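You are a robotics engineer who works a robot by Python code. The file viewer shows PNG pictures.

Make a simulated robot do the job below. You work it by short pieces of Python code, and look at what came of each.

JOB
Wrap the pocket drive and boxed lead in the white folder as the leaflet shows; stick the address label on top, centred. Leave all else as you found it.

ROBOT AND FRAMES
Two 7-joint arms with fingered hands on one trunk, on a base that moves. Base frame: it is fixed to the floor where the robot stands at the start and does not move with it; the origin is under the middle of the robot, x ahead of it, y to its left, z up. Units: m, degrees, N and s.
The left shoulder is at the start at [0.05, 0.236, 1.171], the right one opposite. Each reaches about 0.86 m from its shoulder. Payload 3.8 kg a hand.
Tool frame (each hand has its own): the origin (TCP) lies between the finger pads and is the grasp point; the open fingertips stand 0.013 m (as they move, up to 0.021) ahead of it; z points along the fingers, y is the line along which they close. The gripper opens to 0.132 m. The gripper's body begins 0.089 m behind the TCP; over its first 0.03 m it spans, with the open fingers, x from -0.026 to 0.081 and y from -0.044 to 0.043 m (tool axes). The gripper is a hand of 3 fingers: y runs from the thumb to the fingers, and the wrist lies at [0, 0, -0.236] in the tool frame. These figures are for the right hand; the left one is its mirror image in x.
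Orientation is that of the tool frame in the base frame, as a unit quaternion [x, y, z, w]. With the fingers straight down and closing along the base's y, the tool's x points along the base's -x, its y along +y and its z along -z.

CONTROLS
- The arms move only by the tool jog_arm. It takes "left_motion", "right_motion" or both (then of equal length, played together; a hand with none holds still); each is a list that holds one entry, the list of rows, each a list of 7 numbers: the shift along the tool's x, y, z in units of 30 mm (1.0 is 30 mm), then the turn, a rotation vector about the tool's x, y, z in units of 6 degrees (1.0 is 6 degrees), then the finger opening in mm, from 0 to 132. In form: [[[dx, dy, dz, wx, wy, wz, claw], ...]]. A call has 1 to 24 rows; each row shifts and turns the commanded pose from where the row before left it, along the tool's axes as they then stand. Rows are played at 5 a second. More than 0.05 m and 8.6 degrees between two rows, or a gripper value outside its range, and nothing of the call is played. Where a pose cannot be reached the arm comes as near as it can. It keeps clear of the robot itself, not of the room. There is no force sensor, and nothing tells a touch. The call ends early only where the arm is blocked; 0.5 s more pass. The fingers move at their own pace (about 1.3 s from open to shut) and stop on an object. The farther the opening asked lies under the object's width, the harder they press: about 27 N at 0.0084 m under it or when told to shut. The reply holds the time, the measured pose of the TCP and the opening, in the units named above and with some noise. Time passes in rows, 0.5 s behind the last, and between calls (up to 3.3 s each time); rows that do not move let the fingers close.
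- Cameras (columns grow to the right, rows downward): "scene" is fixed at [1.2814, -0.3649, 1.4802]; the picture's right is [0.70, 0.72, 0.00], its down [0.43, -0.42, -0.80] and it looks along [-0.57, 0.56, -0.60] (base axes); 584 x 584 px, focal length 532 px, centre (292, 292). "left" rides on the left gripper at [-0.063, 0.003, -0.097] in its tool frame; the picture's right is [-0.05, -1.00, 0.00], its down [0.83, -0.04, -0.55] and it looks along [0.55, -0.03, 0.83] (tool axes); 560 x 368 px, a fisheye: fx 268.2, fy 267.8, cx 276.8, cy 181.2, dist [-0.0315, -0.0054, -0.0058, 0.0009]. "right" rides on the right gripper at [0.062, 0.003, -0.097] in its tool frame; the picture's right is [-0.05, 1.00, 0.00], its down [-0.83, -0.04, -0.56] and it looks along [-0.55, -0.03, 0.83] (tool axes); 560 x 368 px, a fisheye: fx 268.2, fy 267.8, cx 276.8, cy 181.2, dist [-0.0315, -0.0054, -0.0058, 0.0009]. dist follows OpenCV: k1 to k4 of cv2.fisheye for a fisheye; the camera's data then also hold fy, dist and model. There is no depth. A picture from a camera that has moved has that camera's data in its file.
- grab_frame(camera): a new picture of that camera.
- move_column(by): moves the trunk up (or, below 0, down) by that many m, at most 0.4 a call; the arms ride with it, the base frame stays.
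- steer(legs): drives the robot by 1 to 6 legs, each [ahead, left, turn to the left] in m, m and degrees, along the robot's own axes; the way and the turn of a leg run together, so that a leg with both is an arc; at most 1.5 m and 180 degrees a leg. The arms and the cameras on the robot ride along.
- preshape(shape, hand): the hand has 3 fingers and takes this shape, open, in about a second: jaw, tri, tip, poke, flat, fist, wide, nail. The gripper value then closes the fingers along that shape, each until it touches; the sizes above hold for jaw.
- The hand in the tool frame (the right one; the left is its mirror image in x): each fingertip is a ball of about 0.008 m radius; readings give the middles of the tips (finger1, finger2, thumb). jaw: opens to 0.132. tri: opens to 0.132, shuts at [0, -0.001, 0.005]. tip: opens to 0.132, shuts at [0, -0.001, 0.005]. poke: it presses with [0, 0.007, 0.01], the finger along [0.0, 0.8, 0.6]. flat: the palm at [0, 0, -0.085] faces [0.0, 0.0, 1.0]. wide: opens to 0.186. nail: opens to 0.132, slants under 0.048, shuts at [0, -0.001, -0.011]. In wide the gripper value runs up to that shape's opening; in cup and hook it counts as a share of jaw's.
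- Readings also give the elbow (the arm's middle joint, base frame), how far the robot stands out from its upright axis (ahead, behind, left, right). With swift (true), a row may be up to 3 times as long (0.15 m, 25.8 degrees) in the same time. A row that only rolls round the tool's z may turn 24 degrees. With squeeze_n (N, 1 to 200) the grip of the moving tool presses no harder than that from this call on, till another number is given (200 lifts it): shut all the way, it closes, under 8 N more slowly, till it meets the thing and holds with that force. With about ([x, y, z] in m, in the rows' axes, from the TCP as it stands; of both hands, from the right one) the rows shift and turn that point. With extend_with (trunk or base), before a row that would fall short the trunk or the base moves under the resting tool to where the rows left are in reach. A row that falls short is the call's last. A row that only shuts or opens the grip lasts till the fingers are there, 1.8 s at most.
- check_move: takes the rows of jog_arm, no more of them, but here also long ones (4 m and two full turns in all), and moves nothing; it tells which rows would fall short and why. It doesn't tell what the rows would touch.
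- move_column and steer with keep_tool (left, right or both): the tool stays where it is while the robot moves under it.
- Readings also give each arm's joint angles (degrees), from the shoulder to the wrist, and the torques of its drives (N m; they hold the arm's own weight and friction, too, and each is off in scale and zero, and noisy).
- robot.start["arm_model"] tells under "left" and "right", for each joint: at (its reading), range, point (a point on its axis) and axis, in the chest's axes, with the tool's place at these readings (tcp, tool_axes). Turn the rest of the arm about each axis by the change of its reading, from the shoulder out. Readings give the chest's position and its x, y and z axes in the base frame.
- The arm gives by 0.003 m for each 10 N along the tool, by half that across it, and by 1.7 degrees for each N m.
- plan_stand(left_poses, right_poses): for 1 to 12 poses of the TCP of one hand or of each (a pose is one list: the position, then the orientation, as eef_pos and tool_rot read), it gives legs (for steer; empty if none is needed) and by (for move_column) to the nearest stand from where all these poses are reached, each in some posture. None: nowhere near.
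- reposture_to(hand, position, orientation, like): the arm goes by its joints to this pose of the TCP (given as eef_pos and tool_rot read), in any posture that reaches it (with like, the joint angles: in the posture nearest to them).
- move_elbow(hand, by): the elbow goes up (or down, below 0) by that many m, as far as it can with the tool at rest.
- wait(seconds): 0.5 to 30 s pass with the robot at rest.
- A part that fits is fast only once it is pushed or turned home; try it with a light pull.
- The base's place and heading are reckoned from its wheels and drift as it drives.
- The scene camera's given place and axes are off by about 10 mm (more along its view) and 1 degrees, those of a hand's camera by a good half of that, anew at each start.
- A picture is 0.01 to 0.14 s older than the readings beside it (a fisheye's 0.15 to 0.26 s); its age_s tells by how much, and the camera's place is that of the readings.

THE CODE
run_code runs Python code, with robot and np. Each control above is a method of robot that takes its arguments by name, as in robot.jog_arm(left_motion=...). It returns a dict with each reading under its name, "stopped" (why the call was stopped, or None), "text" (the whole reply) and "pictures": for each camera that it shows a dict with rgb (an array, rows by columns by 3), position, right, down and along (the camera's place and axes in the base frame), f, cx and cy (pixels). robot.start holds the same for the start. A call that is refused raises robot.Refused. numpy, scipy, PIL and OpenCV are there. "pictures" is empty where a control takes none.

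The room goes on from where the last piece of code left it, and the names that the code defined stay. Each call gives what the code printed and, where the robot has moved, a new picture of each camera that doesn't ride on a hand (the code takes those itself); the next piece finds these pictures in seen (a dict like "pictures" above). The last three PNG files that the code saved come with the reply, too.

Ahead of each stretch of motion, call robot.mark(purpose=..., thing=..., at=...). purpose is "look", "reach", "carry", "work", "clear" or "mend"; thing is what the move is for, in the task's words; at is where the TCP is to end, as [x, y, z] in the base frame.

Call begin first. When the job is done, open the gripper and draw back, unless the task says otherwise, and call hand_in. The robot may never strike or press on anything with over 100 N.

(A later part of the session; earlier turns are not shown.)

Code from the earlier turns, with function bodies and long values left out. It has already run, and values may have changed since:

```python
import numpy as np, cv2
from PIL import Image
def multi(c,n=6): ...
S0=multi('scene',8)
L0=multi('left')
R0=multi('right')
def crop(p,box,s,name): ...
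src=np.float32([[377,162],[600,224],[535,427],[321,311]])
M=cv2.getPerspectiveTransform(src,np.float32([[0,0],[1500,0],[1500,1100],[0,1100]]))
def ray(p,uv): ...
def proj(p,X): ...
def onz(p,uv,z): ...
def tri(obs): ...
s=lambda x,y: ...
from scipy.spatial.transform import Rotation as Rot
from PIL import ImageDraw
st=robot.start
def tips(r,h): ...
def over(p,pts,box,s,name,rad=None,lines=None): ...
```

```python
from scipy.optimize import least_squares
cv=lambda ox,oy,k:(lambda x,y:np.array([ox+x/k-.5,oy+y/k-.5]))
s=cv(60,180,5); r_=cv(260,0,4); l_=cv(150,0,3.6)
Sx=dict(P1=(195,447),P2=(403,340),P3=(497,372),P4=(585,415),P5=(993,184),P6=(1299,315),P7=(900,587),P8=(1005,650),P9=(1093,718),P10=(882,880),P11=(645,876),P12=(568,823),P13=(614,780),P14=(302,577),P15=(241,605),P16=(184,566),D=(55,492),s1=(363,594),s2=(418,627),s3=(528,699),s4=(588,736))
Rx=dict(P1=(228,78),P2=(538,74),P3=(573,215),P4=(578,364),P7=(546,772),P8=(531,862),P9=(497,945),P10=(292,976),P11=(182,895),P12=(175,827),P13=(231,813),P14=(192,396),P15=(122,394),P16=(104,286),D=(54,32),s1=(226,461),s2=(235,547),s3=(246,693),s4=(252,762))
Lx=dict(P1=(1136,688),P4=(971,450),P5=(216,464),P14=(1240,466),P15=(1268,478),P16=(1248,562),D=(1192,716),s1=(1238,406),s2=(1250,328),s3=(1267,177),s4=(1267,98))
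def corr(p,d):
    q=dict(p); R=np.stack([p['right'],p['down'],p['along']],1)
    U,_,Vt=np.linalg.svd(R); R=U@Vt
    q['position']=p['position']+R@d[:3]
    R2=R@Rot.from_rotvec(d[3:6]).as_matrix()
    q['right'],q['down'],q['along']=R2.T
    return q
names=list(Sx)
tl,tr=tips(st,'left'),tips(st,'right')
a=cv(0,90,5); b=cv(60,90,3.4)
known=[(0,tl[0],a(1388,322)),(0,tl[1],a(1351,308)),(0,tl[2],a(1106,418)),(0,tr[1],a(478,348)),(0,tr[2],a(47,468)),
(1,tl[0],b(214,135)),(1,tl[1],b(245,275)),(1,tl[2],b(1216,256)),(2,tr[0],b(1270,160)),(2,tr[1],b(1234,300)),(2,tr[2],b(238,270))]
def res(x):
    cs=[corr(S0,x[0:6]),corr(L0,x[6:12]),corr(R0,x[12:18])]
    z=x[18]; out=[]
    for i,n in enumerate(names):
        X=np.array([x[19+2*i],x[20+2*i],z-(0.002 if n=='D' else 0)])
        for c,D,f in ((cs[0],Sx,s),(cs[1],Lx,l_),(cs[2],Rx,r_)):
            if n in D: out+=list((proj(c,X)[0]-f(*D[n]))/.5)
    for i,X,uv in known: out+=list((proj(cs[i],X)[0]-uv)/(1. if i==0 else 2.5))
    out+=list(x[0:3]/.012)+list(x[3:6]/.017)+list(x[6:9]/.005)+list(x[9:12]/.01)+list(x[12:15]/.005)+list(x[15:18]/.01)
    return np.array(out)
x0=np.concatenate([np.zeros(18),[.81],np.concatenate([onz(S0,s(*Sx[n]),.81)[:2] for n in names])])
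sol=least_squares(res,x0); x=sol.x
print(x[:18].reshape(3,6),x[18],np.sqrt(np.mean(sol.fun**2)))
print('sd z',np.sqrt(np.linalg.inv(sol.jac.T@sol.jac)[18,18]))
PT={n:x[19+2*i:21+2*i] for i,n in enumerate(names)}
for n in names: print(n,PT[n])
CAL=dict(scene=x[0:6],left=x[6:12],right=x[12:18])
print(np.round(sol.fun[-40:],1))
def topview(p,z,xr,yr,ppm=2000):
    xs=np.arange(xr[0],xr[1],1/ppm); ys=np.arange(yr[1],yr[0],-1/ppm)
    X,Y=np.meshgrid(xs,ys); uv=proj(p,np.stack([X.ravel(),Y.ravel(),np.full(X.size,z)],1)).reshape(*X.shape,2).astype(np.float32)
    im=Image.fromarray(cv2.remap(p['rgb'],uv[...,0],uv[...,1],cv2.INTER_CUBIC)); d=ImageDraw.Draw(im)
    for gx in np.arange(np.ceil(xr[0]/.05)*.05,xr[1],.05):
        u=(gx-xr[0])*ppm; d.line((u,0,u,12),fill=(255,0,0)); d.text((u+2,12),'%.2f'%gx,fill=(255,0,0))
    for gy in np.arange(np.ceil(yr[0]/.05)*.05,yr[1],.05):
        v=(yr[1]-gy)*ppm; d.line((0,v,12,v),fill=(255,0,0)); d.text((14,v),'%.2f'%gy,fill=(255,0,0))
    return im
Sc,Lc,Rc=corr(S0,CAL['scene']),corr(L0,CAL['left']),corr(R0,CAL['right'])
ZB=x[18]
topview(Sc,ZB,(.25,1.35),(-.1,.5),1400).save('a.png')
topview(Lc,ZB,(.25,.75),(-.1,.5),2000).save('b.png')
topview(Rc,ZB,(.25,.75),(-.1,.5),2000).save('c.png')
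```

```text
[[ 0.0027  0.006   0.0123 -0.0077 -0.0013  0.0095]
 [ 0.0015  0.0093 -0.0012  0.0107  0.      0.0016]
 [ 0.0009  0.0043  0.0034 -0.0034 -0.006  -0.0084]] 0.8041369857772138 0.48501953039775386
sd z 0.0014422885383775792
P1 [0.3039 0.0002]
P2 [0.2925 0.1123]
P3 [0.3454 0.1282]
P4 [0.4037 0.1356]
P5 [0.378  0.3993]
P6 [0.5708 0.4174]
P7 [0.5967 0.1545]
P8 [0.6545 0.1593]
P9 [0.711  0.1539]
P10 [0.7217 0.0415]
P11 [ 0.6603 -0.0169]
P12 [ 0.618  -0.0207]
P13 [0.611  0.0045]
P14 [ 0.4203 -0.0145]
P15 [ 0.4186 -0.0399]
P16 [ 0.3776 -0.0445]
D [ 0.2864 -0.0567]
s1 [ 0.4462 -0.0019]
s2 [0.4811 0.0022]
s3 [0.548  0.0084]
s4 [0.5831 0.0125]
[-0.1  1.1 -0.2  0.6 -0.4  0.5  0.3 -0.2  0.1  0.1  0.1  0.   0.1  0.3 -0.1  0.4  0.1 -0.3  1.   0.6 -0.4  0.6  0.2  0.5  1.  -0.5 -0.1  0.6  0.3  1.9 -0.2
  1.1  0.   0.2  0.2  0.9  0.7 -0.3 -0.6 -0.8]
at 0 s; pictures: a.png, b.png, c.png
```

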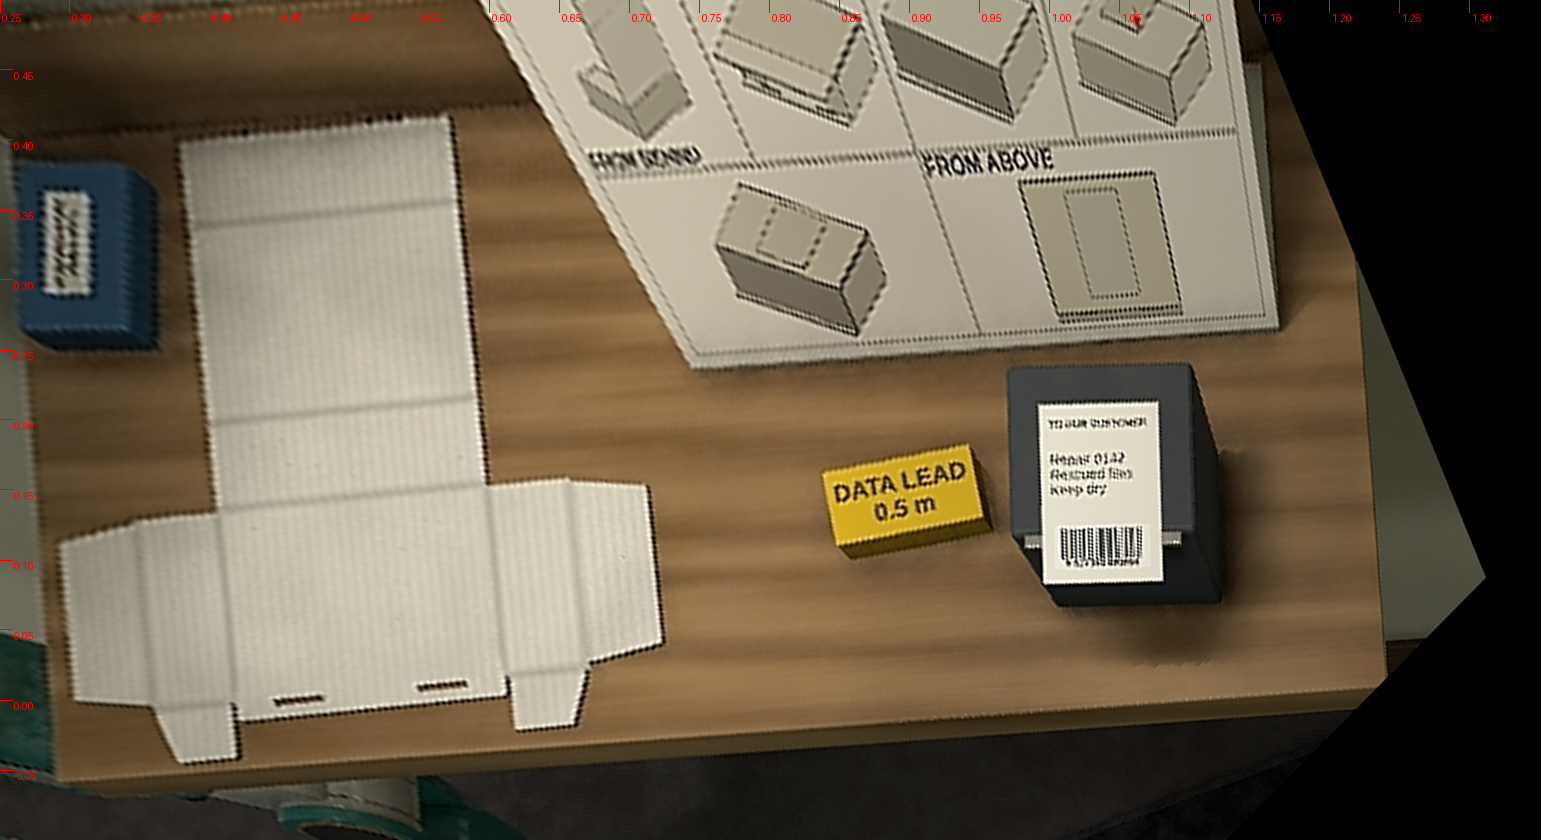

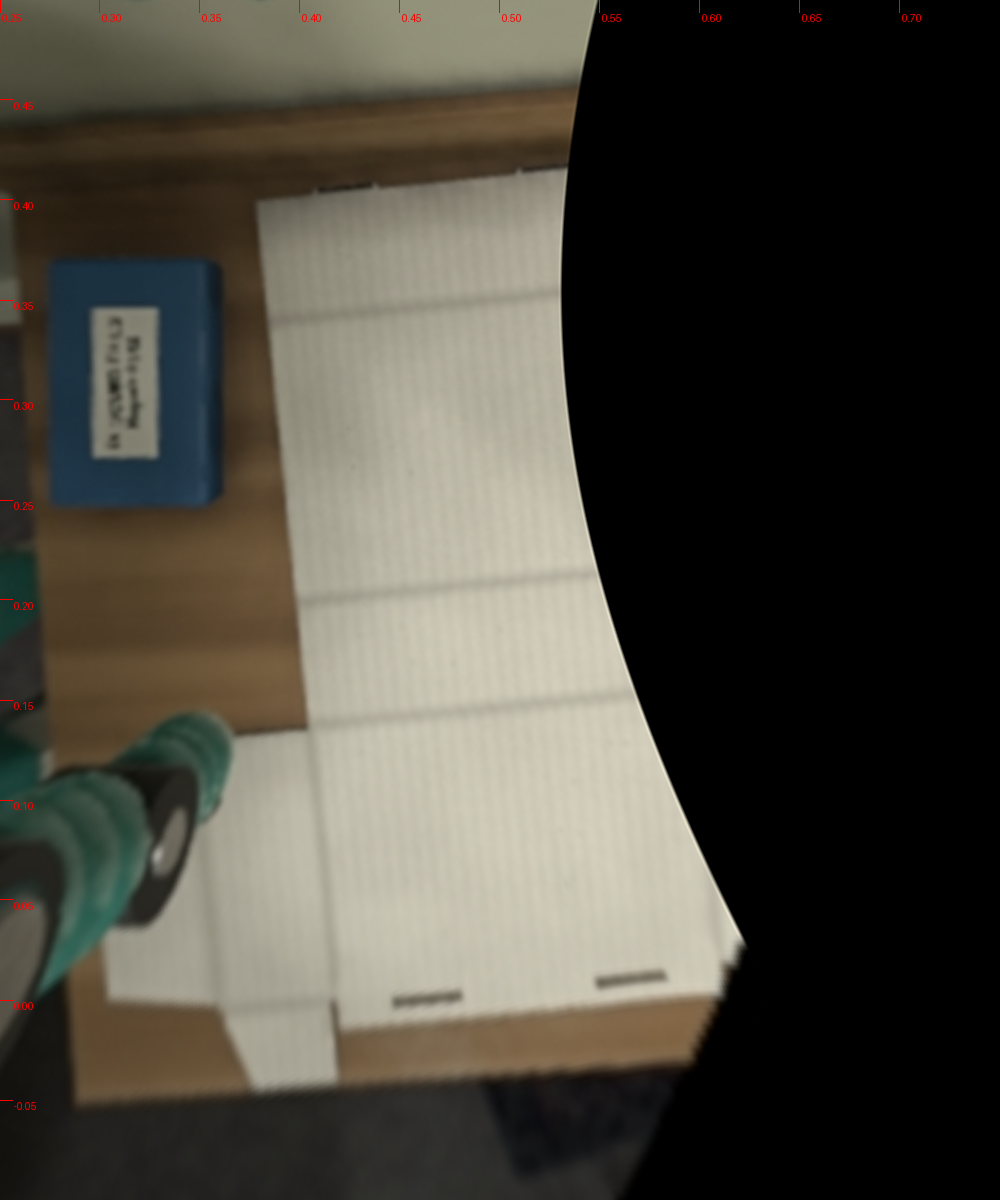

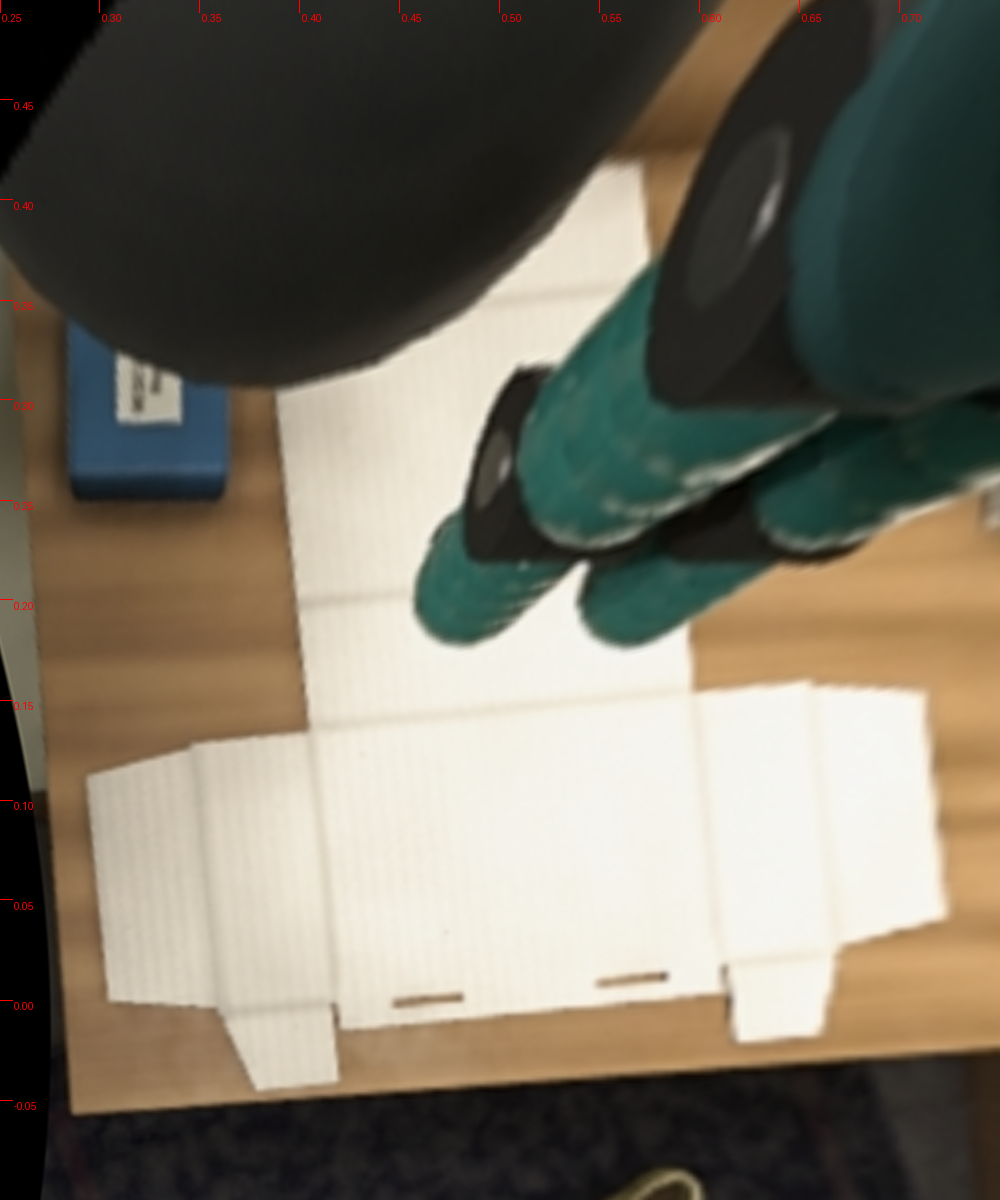

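```python
def floorview(p,z,xr,yr,ppm=400):
    xs=np.arange(xr[0],xr[1],1/ppm); ys=np.arange(yr[1],yr[0],-1/ppm)
    X,Y=np.meshgrid(xs,ys); P=np.stack([X.ravel(),Y.ravel(),np.full(X.size,z)],1)
    uv=proj(p,P); uv[((P-p['position'])@p['along'])<0.05]=-10
    uv=uv.reshape(*X.shape,2).astype(np.float32)
    a=cv2.remap(p['rgb'],uv[...,0],uv[...,1],cv2.INTER_CUBIC); a=(255*(a/255.)**.6).astype(np.uint8)
    im=Image.fromarray(a); d=ImageDraw.Draw(im)
    for gx in np.arange(np.ceil(xr[0]/.25)*.25,xr[1],.25):
        u=(gx-xr[0])*ppm; d.line((u,0,u,im.height),fill=(120,0,0)); d.text((u+2,12),'%.2f'%gx,fill=(255,255,0))
    for gy in np.arange(np.ceil(yr[0]/.25)*.25,yr[1],.25):
        v=(yr[1]-gy)*ppm; d.line((0,v,im.width,v),fill=(120,0,0)); d.text((14,v),'%.2f'%gy,fill=(255,255,0))
    return im
floorview(Rc,0,(-1,2),(-2,.5)).save('a.png')
floorview(Lc,0,(-1,2),(-2,.5)).save('b.png')
g=(255*(L0['rgb']/255.)**.6).astype(np.uint8); crop(g,(400,0,560,368),4,'c.png')
```

```text
at 0 s; pictures: a.png, b.png, c.png
```

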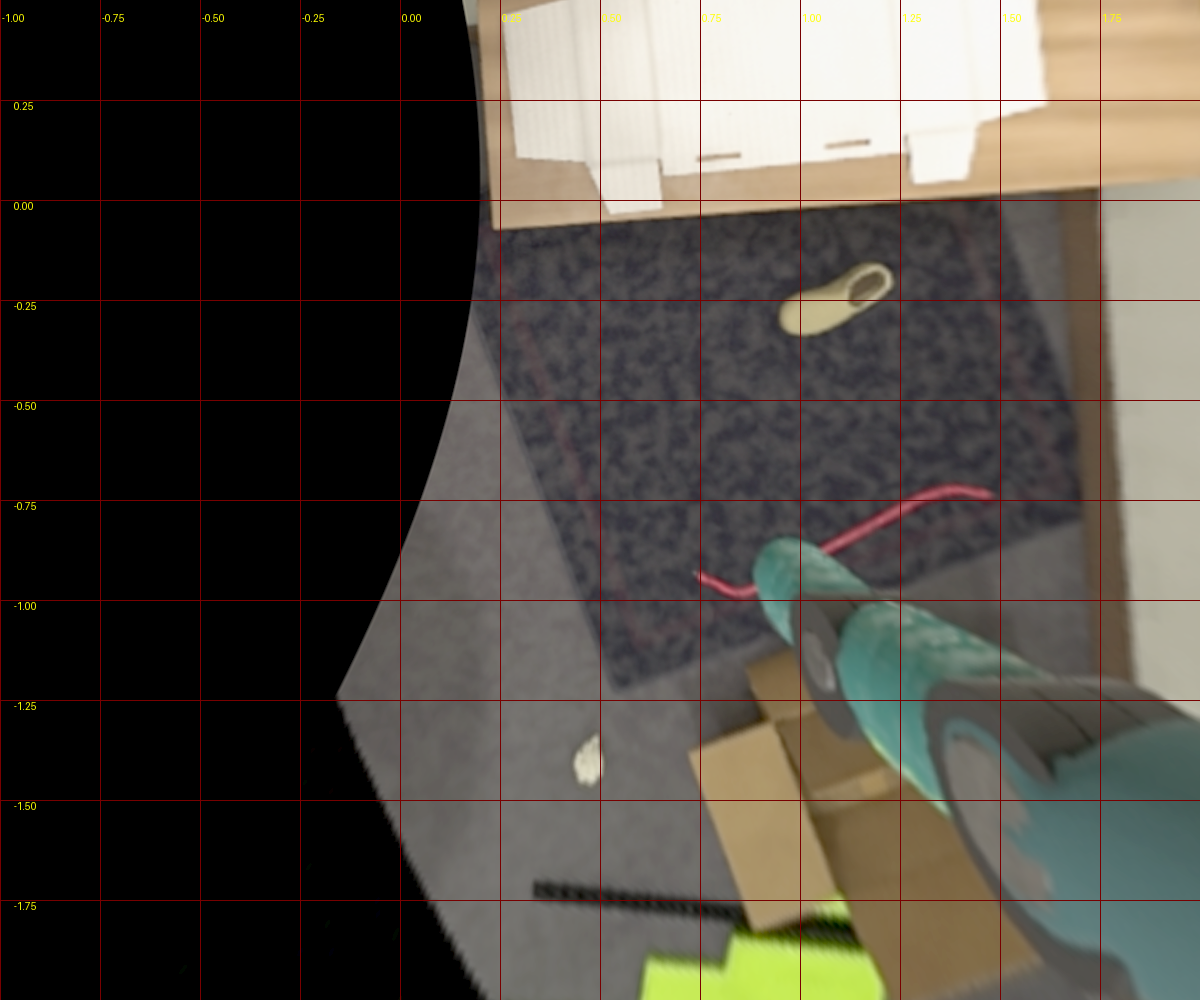

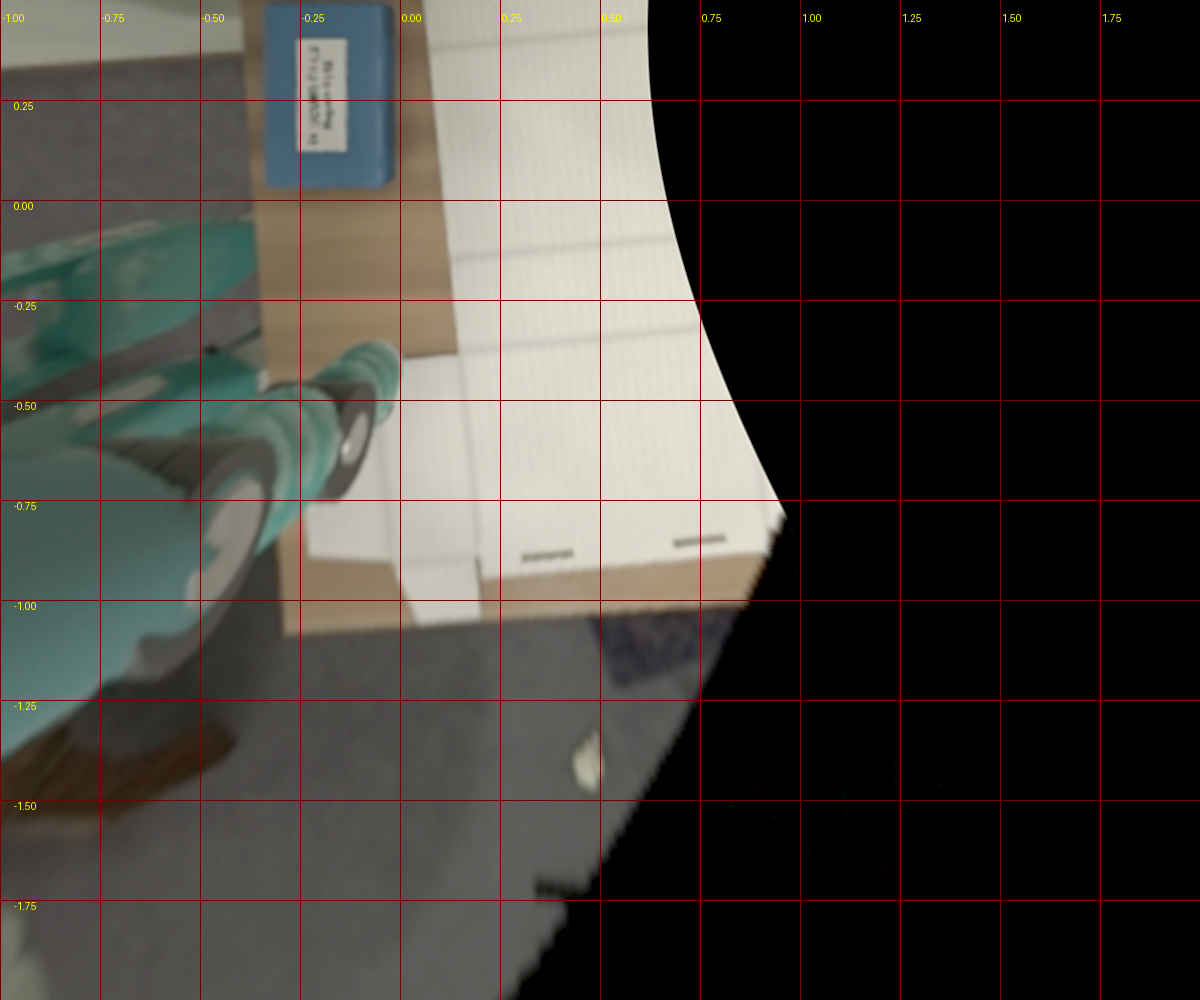

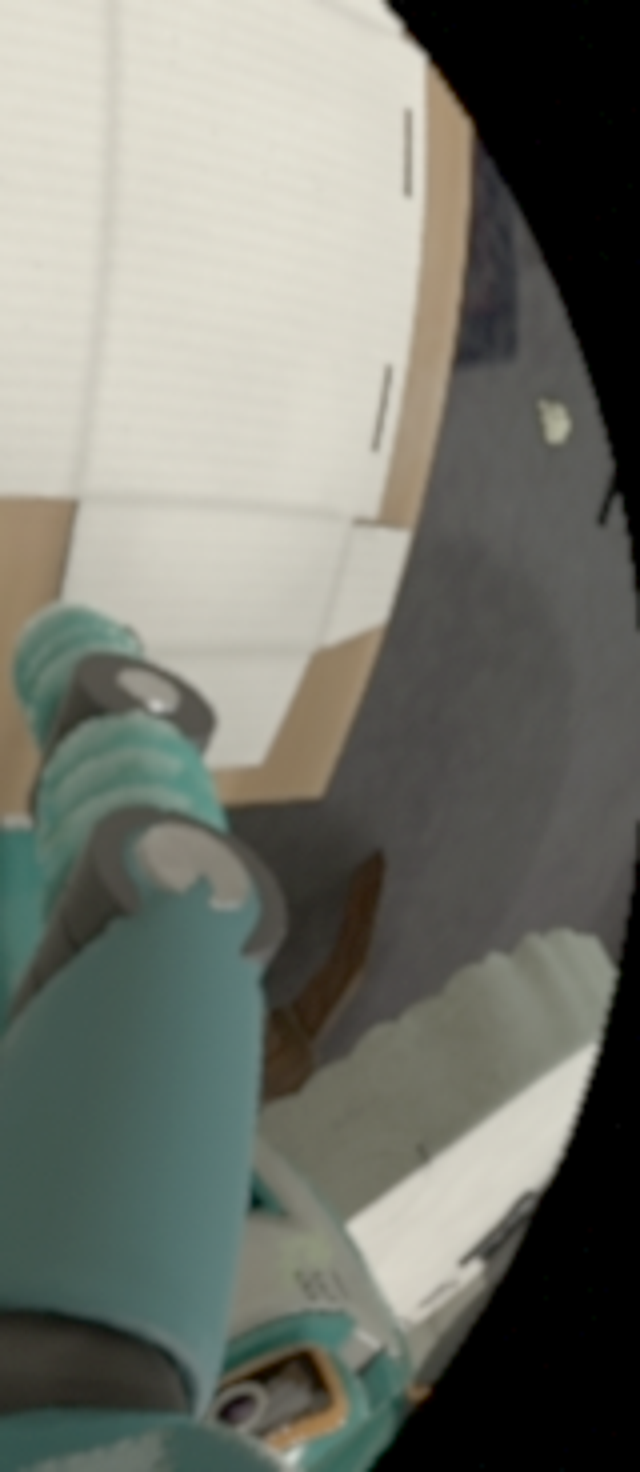

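```python
def Rz(a): return Rot.from_euler('z',a,degrees=True).as_matrix()
def boxlines(c,dims,yaw,z0):
    a,b,h=dims; q=np.array([[-a,-b,0],[a,-b,0],[a,b,0],[-a,b,0],[-a,-b,0]])/2
    lo=q@Rz(yaw).T+[c[0],c[1],z0]; hi=lo+[0,0,h]
    return [lo,hi]+[[lo[i],hi[i]] for i in range(4)]
ZT=0.801
c2=cv(300,340,6)
# lead: top corners + bottom corners
def fitbox(obs,x0):
    def f(x):
        L=boxlines(x[:2],x[2:5],x[5],ZT); out=[]
        for p,lev,i,uv in obs: out+=list(proj(p,L[lev][i])[0]-uv)
        return out
    so=least_squares(f,x0); return so.x,np.round(so.fun,1)
lead,rr=fitbox([(Sc,1,0,c2(90,198)),(Sc,1,1,c2(423,358)),(Sc,1,2,c2(512,238)),(Sc,1,3,c2(185,87)),(Sc,0,0,c2(91,234)),(Sc,0,1,c2(421,391)),
 (Rc,1,0,r_(367,1123)),(Rc,1,1,r_(373,1208)),(Rc,1,2,r_(449,1195)),(Rc,1,3,r_(453,1110))],[.9,.13,.1,.05,.02,8])
print(lead,rr)
drive,rr=fitbox([(Sc,1,0,s(638,203)),(Sc,1,1,s(738,258)),(Sc,1,2,s(924,168)),(Sc,1,3,s(826,116)),(Sc,0,1,s(738,284)),(Sc,0,0,s(640,228)),(Sc,0,2,s(922,195)),
 (Lc,1,2,l_(301,532)),(Lc,1,1,l_(661,547)),(Lc,1,0,l_(632,730)),(Lc,1,3,l_(306,718)),(Lc,0,2,l_(312,512))],[.32,.31,.075,.115,.02,0])
print(drive,rr)
for a_,b_ in (((714,276),(407,1315)),((998,447),(395,1356)),((724,755),(243,1370)),((438,550),(249,1331))):
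    print(tri([(Sc,c2(*a_)),(Rc,r_(*b_))]))
over(Sc,None,(170,190,260,250),12,'a.png',lines=boxlines(drive[:2],drive[2:5],drive[5],ZT))
over(Lc,None,(210,120,360,220),8,'b.png',lines=boxlines(drive[:2],drive[2:5],drive[5],ZT))
# folder frame
d=(PT['P7']-PT['P4'])+(PT['P6']-PT['P5'])+(PT['P9']-PT['P2'])+(PT['P10']-PT['P1'])
yawF=np.degrees(np.arctan2(d[1],d[0])); print(yawF)
mid=np.mean([PT[k] for k in ('P4','P7')],0)
OF=np.r_[mid,ZT]+Rz(yawF)@[0,-.07,0]
for n in names: print(n,((np.r_[PT[n],ZT]-OF)@Rz(yawF))[:2]*1000)
print(OF)
```

```text
[ 0.9017  0.138   0.105   0.0522  0.0149 11.2445] [-0.1 -0.2  0.3 -0.   0.2 -0.2  0.2  0.1 -0.4 -0.1 -0.2  0.7  0.6  1.1  0.2 -0.4 -0.5 -1.2 -0.3 -0.2]
[0.3227 0.3094 0.0757 0.1181 0.0168 0.5103] [-0.2 -0.4 -1.  -0.2 -0.3  0.1 -0.1  0.3 -0.3  0.7  0.3  0.5  0.5  0.6  0.   0.1  0.   0.  -0.7 -0.2  1.   0.2 -1.1 -0.3]
(array([1.022 , 0.1491, 0.8772]), [array([ 0.3, -0.4]), array([-0.2, -0.1])])
(array([1.0994, 0.1538, 0.8785]), [array([ 1.3, -1.9]), array([-0.8, -0.5])])
(array([1.1024, 0.0378, 0.8767]), [array([ 0.4, -0.5]), array([-0.2, -0.1])])
(array([1.0254, 0.0365, 0.8752]), [array([-0.1,  0.1]), array([0., 0.])])
5.612056481648937
P1 [-209.5687  -54.9414]
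P2 [-209.9816   57.7009]
P3 [-155.7533   68.3435]
P4 [-96.9708  70.0213]
P5 [-96.8112 334.9675]
P6 [ 96.8815 334.2072]
P7 [96.9708 69.9787]
P8 [154.8799  69.0945]
P9 [210.6334  58.2325]
P10 [210.3233 -54.6701]
P11 [ 143.4775 -106.8462]
P12 [ 101.0029 -106.4641]
P13 [ 96.5181 -80.689 ]
P14 [-95.1836 -80.9332]
P15 [ -99.3586 -106.0411]
P16 [-140.5409 -106.6138]
D [-232.5659 -109.8292]
s1 [-68.1894 -70.9764]
s2 [-32.9925 -70.3177]
s3 [ 34.2117 -70.6494]
s4 [ 69.4866 -70.0343]
[0.5071 0.0754 0.801 ]
at 0 s; pictures: a.png, b.png
```

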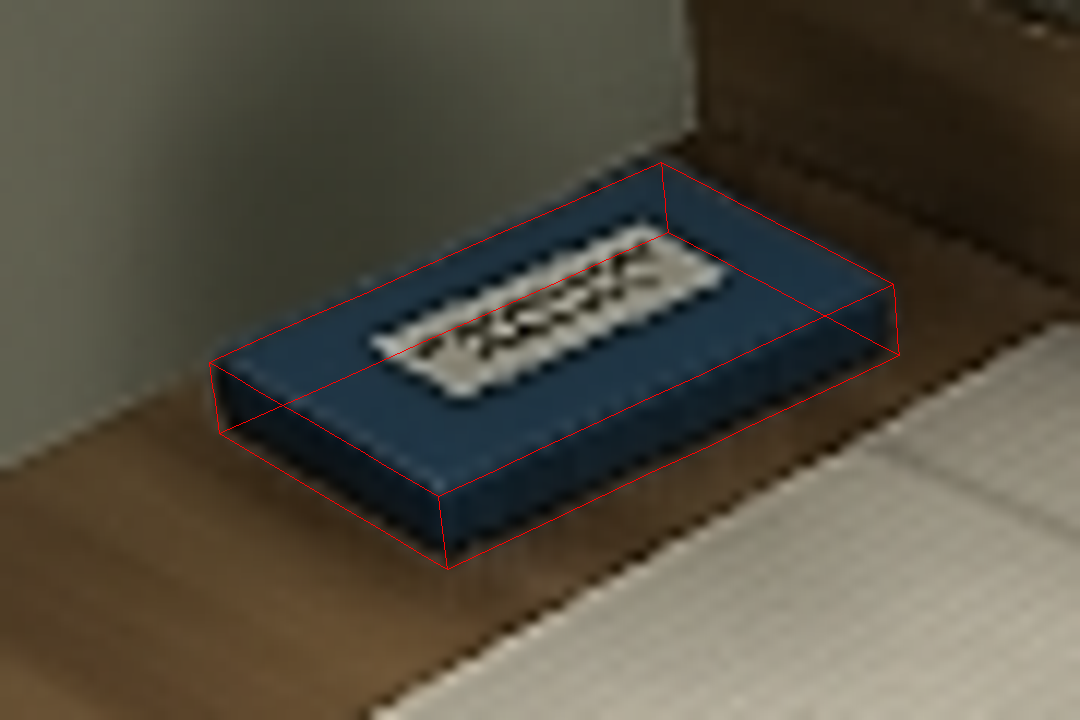

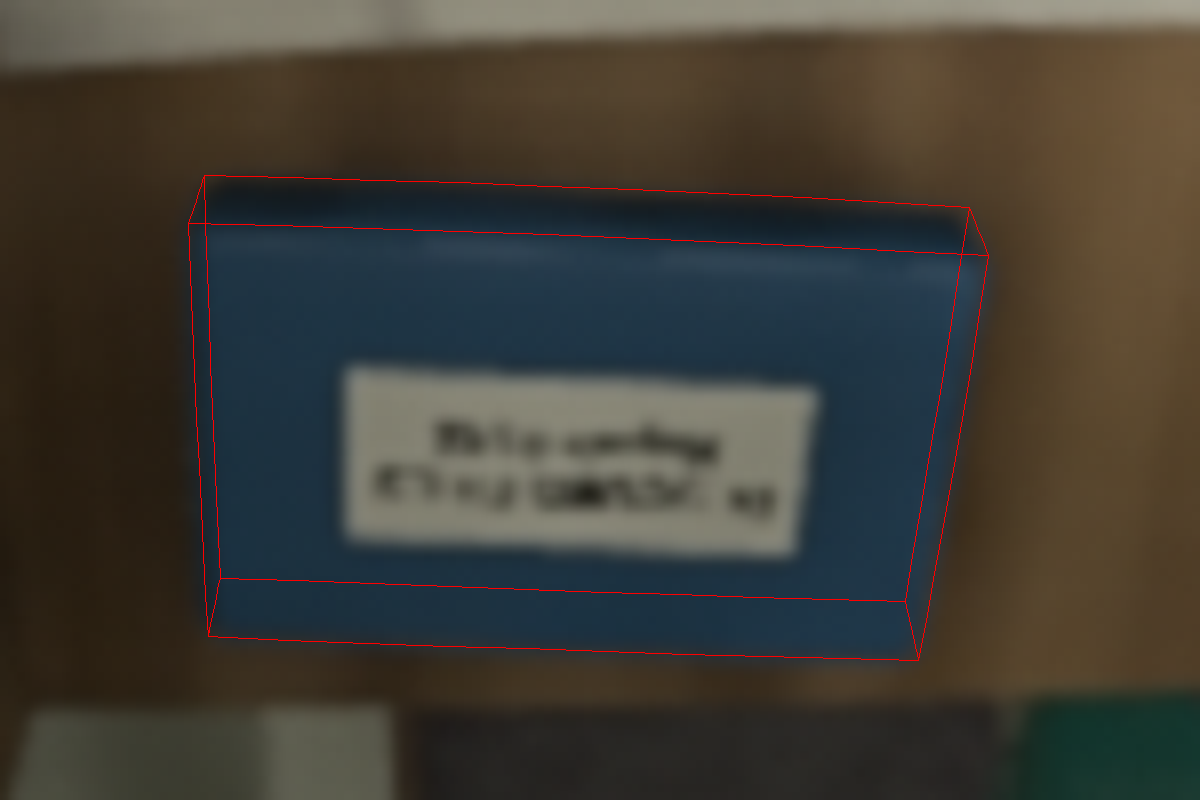

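```python
AM=robot.start['arm_model']
def fk_chest(h,q):
    m=AM[h]; R=np.eye(3); t=np.zeros(3); pts=[]
    for i in range(7):
        ax=np.array(m['axis'][i]); ax/=np.linalg.norm(ax); p=np.array(m['point'][i]); pts.append(R@p+t)
        Ri=Rot.from_rotvec(ax*np.radians(q[i]-m['at'][i])).as_matrix()
        t=t+R@(p-Ri@p); R=R@Ri
    return R@np.array(m['tcp'])+t, R@np.array(m['tool_axes']).T, np.array(pts)
def fk(h,q,chest):
    cp,cR=chest; p,R,pts=fk_chest(h,q); return cp+cR@p,cR@R,pts@cR.T+cp
def chest_of(r): return np.array(r['chest position']),np.array(r['chest axes']).T
for h in ('left','right'):
    p,R,pts=fk(h,st[h+'_joint angles'],chest_of(st)); print(p,st[h+'_eef_pos'],pts[3],st[h+'_elbow']); print(R)
def ik(h,p,R,q0,chest,wreg=1e-3):
    rg=np.array(AM[h]['range']); q0=np.clip(q0,rg[:,0]+1,rg[:,1]-1); mid=rg.mean(1); half=(rg[:,1]-rg[:,0])/2
    def f(q):
        pp,RR,_=fk(h,q,chest)
        return np.r_[(pp-p)*100,Rot.from_matrix(R.T@RR).as_rotvec()*20,(q-q0)*wreg,.1*((q-mid)/half)**3]
    so=least_squares(f,q0,bounds=(rg[:,0],rg[:,1]),max_nfev=60)
    return so.x,np.linalg.norm(so.fun[:3])*10,np.degrees(np.linalg.norm(so.fun[3:6])/20)
def ori(z,y):
    z=np.array(z,float); z/=np.linalg.norm(z); y=np.array(y,float); y-=z*(y@z); y/=np.linalg.norm(y)
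    return np.stack([np.cross(y,z),y,z],1)
def chestF(u0,v0,dz=0):
    cp,cR=chest_of(st); return Rz(90)@cp+[u0,v0,dz-ZT],Rz(90)@cR
toF=lambda P:(np.array(P)-OF)@Rz(yawF)
print(toF([drive[0],drive[1],ZT]),toF([lead[0],lead[1],ZT]),toF([1.064,.037,.877]))
ch=chestF(.03,-.39)
qL=np.array([60,40,40,90,-80,-80,0.]); qR=np.array([60,40,-40,90,80,-80,0.])
D=[0,0,-1]
for h,p,R in [('left',[-.16,.25,.01],ori(D,[-1,0,0])),('left',[-.16,.25,.01],ori([0,.4,-1],[-1,0,0])),('left',[-.16,.25,.01],ori([0,.4,-1],[1,0,0])),('left',[-.03,0,.01],ori([0,.4,-1],[-1,0,0])),('left',[-.03,0,.01],ori([0,.4,-1],[1,0,0])),
  ('left',[-.19,0,.01],ori(D,[1,0,0])),('left',[-.19,0,.01],ori(D,[-1,0,0])),('left',[-.05,0,.09],ori([.5,0,-1],[1,0,0])),('left',[-.05,0,.09],ori([.5,0,-1],[-1,0,0])),('left',[-.08,.2,.01],ori(D,[1,0,0])),
  ('right',[.4,.02,.01],ori(D,[-1,0,0])),('right',[.4,.02,.01],ori(D,[0,1,0])),('right',[.05,0,.01],ori(D,[0,1,0])),('right',[.05,0,.01],ori(D,[-1,0,0])),('right',[.19,0,.01],ori(D,[-1,0,0])),('right',[.08,.2,.01],ori(D,[-1,0,0]))]:
    q,e1,e2=ik(h,np.array(p),R,qL if h=='left' else qR,ch); print(h,p,np.round(R[:,1],1),np.round(q),round(e1,1),round(e2,1),fk(h,q,ch)[2][3])
```

```text
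[0.44   0.3252 0.9948] [0.4414, 0.3249, 0.9943] [0.3256 0.0784 1.1075] [0.3273, 0.0786, 1.1083]
[[-1.      0.     -0.0024]
 [ 0.0001  1.     -0.0005]
 [ 0.0024 -0.0005 -1.    ]]
[ 0.3675 -0.0546  1.0803] [0.3689, -0.0541, 1.0796] [ 0.3396 -0.3482  1.2642] [0.3405, -0.3454, 1.2628]
[[-0.9999  0.0019  0.0003]
 [ 0.0019  1.      0.0021]
 [-0.0003  0.002  -0.9999]]
[-0.1606  0.2509  0.    ] [0.3989 0.0238 0.    ] [ 0.5505 -0.0926  0.076 ]
left [-0.16, 0.25, 0.01] [-1.  0.  0.] [ 85.  -3.  62.  39. -46. -92.  80.] 0.0 0.0 [-0.129  -0.0474  0.2538]
left [-0.16, 0.25, 0.01] [-1.  0.  0.] [ 63. -12.  37.  76. -26. -89.  77.] 0.0 0.0 [-0.1041 -0.1207  0.1503]
left [-0.16, 0.25, 0.01] [1. 0. 0.] [ 56.   8.   4.  75.   4. -94. -80.] 0.0 0.0 [-0.2089 -0.1156  0.1303]
left [-0.03, 0, 0.01] [-1.  0.  0.] [  20.  -17.  -20.  123.  -26. -111.  101.] 0.0 0.0 [-0.099  -0.3181  0.0516]
left [-0.03, 0, 0.01] [1. 0. 0.] [  24.   -7.  -25.  123.  -15. -115.  -66.] 0.0 0.0 [-0.1516 -0.2867  0.0422]
left [-0.19, 0, 0.01] [1. 0. 0.] [  46.   53.  -36.  119.   63. -103.  -31.] 0.0 0.0 [-0.4287 -0.1724  0.1939]
left [-0.19, 0, 0.01] [-1.  0.  0.] [  31.  -23.   19.  121.  -33. -115.   65.] 26.2 9.6 [-0.0797 -0.2666  0.0707]
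left [-0.05, 0, 0.09] [0.9 0.  0.4] [ 130.  -22.  147.  131.  -66. -100.  172.] 47.0 20.0 [ 0.0256 -0.1146  0.4094]
left [-0.05, 0, 0.09] [-0.9  0.  -0.4] [135. -23. 147. 116. -78. -93.  25.] 20.2 5.5 [ 0.0334 -0.1262  0.4286]
left [-0.08, 0.2, 0.01] [1. 0. 0.] [  69.   -5.   17.   58.  -10. -108.  -82.] 0.0 0.0 [-0.1262 -0.0879  0.1799]
right [0.4, 0.02, 0.01] [-1.  0.  0.] [ 50.  82. -50. 110.  80. -76. -49.] 0.0 0.0 [ 0.5653 -0.2176  0.3218]
right [0.4, 0.02, 0.01] [0. 1. 0.] [ 48.  80. -46. 110.  79. -78.  40.] 0.0 0.0 [ 0.5652 -0.2203  0.3127]
right [0.05, 0, 0.01] [0. 1. 0.] [ 79.  34. -71. 106.  71. -90.  87.] 0.0 0.0 [ 0.3453 -0.0455  0.2582]
right [0.05, 0, 0.01] [-1.  0.  0.] [ 83.  35. -76. 106.  73. -86.  -2.] 0.0 0.0 [ 0.3449 -0.0392  0.2774]
right [0.19, 0, 0.01] [-1.  0.  0.] [ 71.  57. -68. 118.  72. -85. -14.] 0.0 0.0 [ 0.4692 -0.1008  0.2834]
right [0.08, 0.2, 0.01] [-1.  0.  0.] [ 87.  22. -66.  51.  75. -84. -45.] 0.0 0.0 [ 0.2702 -0.0279  0.2831]
at 0 s; pictures: none, as the robot has not moved
```

```python
def twist_to(cur,goal):
    th=np.radians(goal[2]-cur[2]); d=(Rz(cur[2]).T@[goal[0]-cur[0],goal[1]-cur[1],0])[:2]
    if abs(th)<1e-4: return [float(d[0]),float(d[1]),0.]
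    V=np.array([[np.sin(th),-(1-np.cos(th))],[1-np.cos(th),np.sin(th)]])/th
    v=np.linalg.solve(V,d); return [float(v[0]),float(v[1]),float(np.degrees(th))]
fromF=lambda P:OF+np.array(P)@Rz(yawF).T
G=fromF([.02,-.395,0]); goal=[G[0],G[1],90+yawF]; print(goal)
l1=twist_to([0,0,0],[.13,-.33,45]); print(l1,twist_to([.13,-.33,45],goal))
robot.mark(purpose='reach',thing='pocket drive (go round to the long side of the desk)',at=[float(v) for v in fromF([-.16,.25,.01])])
r=robot.steer(legs=[l1]); print(r['text'])
cur=r['robot x, y, heading']
if r['stopped'] is None and np.hypot(cur[0]-.13,cur[1]+.33)<.03:
    r=robot.steer(legs=[twist_to(cur,goal)]); print(r['text'])
```

```text
[np.float64(0.5656056255510526), np.float64(-0.3157816961235579), np.float64(95.61205648164893)]
[-0.006342968594671351, -0.36391049878044573, 45.0] [0.16551307277463562, -0.41881846756113633, 50.612056481648935]
time_s: 3.6
left_eef_pos: [0.2088, 0.213, 0.9948]
left_tool_rot: [-0.386, 0.922, -0.001, 0.0]
left_finger_gap: 0.1321
left_shape: jaw
left_fingertips: [[-0.0123, 0.0742, 0.0057], [0.0114, 0.0735, 0.0047], [0.0002, -0.0751, 0.0043]]
left_joint angles: [99.5, -15.2, 79.2, 109.9, -84.3, -115.2, 18.7]
left_joint torques: [10.53, 6.16, -7.12, 0.14, -0.05, 0.1, -0.06]
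left_elbow: [0.3019, -0.0413, 1.1086]
right_eef_pos: [0.4276, -0.105, 1.0809]
right_tool_rot: [-0.386, 0.923, 0.001, -0.001]
right_finger_gap: 0.132
right_shape: jaw
right_fingertips: [[0.0125, 0.0742, 0.005], [-0.0118, 0.0754, 0.0047], [0.0002, -0.0745, 0.0041]]
right_joint angles: [111.8, 50.5, -63.7, 113.1, 109.8, -98.1, 0.1]
right_joint torques: [10.21, 4.1, 4.21, -1.83, 0.1, 0.14, -0.1]
right_elbow: [0.6147, -0.3308, 1.2638]
trunk travel left (down, up): [-0.454, 0.028]
robot x, y, heading: [0.1303, -0.3277, 45.2]
stands out: [0.528, 0.28, 0.408, 0.41]
chest position: [0.1355, -0.3252, 1.1585]
chest axes: [[0.6791, 0.6911, -0.2473], [-0.7132, 0.701, 0.0007], [0.1738, 0.1759, 0.9689]]
time_s: 7.8
left_eef_pos: [0.1983, 0.0916, 0.9947]
left_tool_rot: [0.743, -0.67, 0.001, 0.0]
left_finger_gap: 0.1321
left_shape: jaw
left_fingertips: [[-0.0123, 0.0742, 0.0057], [0.0114, 0.0735, 0.0047], [0.0002, -0.0751, 0.0043]]
left_joint angles: [99.5, -15.2, 79.2, 109.8, -84.3, -115.2, 18.7]
left_joint torques: [10.54, 6.28, -6.98, 0.2, 0.01, 0.06, -0.09]
left_elbow: [0.4542, 0.002, 1.1098]
right_eef_pos: [0.5831, 0.0568, 1.0798]
right_tool_rot: [0.742, -0.671, 0.0, 0.0]
right_finger_gap: 0.132
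right_shape: jaw
right_fingertips: [[0.0125, 0.0742, 0.005], [-0.0118, 0.0754, 0.0047], [0.0002, -0.0745, 0.0041]]
right_joint angles: [111.8, 50.5, -63.7, 113.1, 109.8, -98.1, 0.1]
right_joint torques: [10.26, 4.02, 4.13, -2.02, 0.1, 0.08, -0.09]
right_elbow: [0.8781, 0.0595, 1.2647]
trunk travel left (down, up): [-0.454, 0.028]
robot x, y, heading: [0.5681, -0.3109, 95.6]
stands out: [0.528, 0.28, 0.409, 0.408]
chest position: [0.5664, -0.3087, 1.159]
chest axes: [[-0.0985, 0.964, -0.2469], [-0.9948, -0.1018, -0.0007], [-0.0258, 0.2455, 0.969]]
at 8 s; pictures: scene
```

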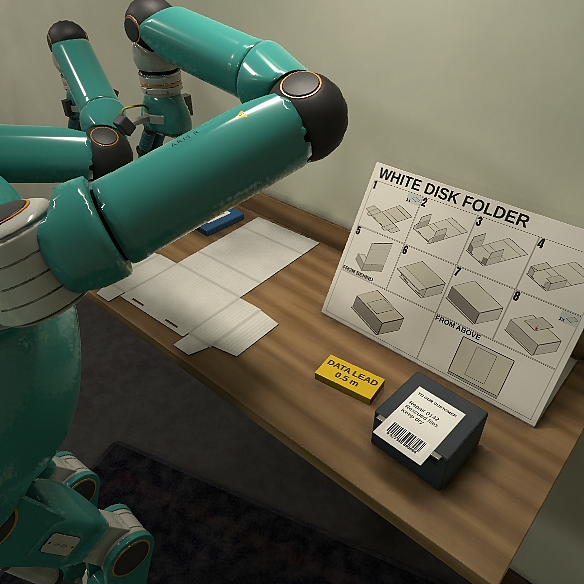

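```python
last=r
L1=multi('left'); R1=multi('right')
def Fl(pts,z=.003): return [fromF([p[0]/1000,p[1]/1000,z]) for p in pts]
outline=[(-210,-55),(-210,57.7),(-155,68.5),(-97,70),(-97,335),(97,335),(97,70),(155,69),(210,58),(210,-55),(155,-66),(142,-106.5),(100,-106.5),(100,-66),(96,-81),(-96,-81),(-100,-66),(-100,-106.5),(-142,-106.5),(-155,-66),(-210,-55)]
ls=[Fl(outline)]+boxlines(drive[:2],drive[2:5],drive[5],ZT)+boxlines(lead[:2],lead[2:5],lead[5],ZT)
over(corr(L1,CAL['left']),None,(0,0,560,368),2.5,'a.png',lines=ls)
over(corr(R1,CAL['right']),None,(0,0,560,368),2.5,'b.png',lines=ls)
```

```text
at 8 s; pictures: a.png, b.png
```

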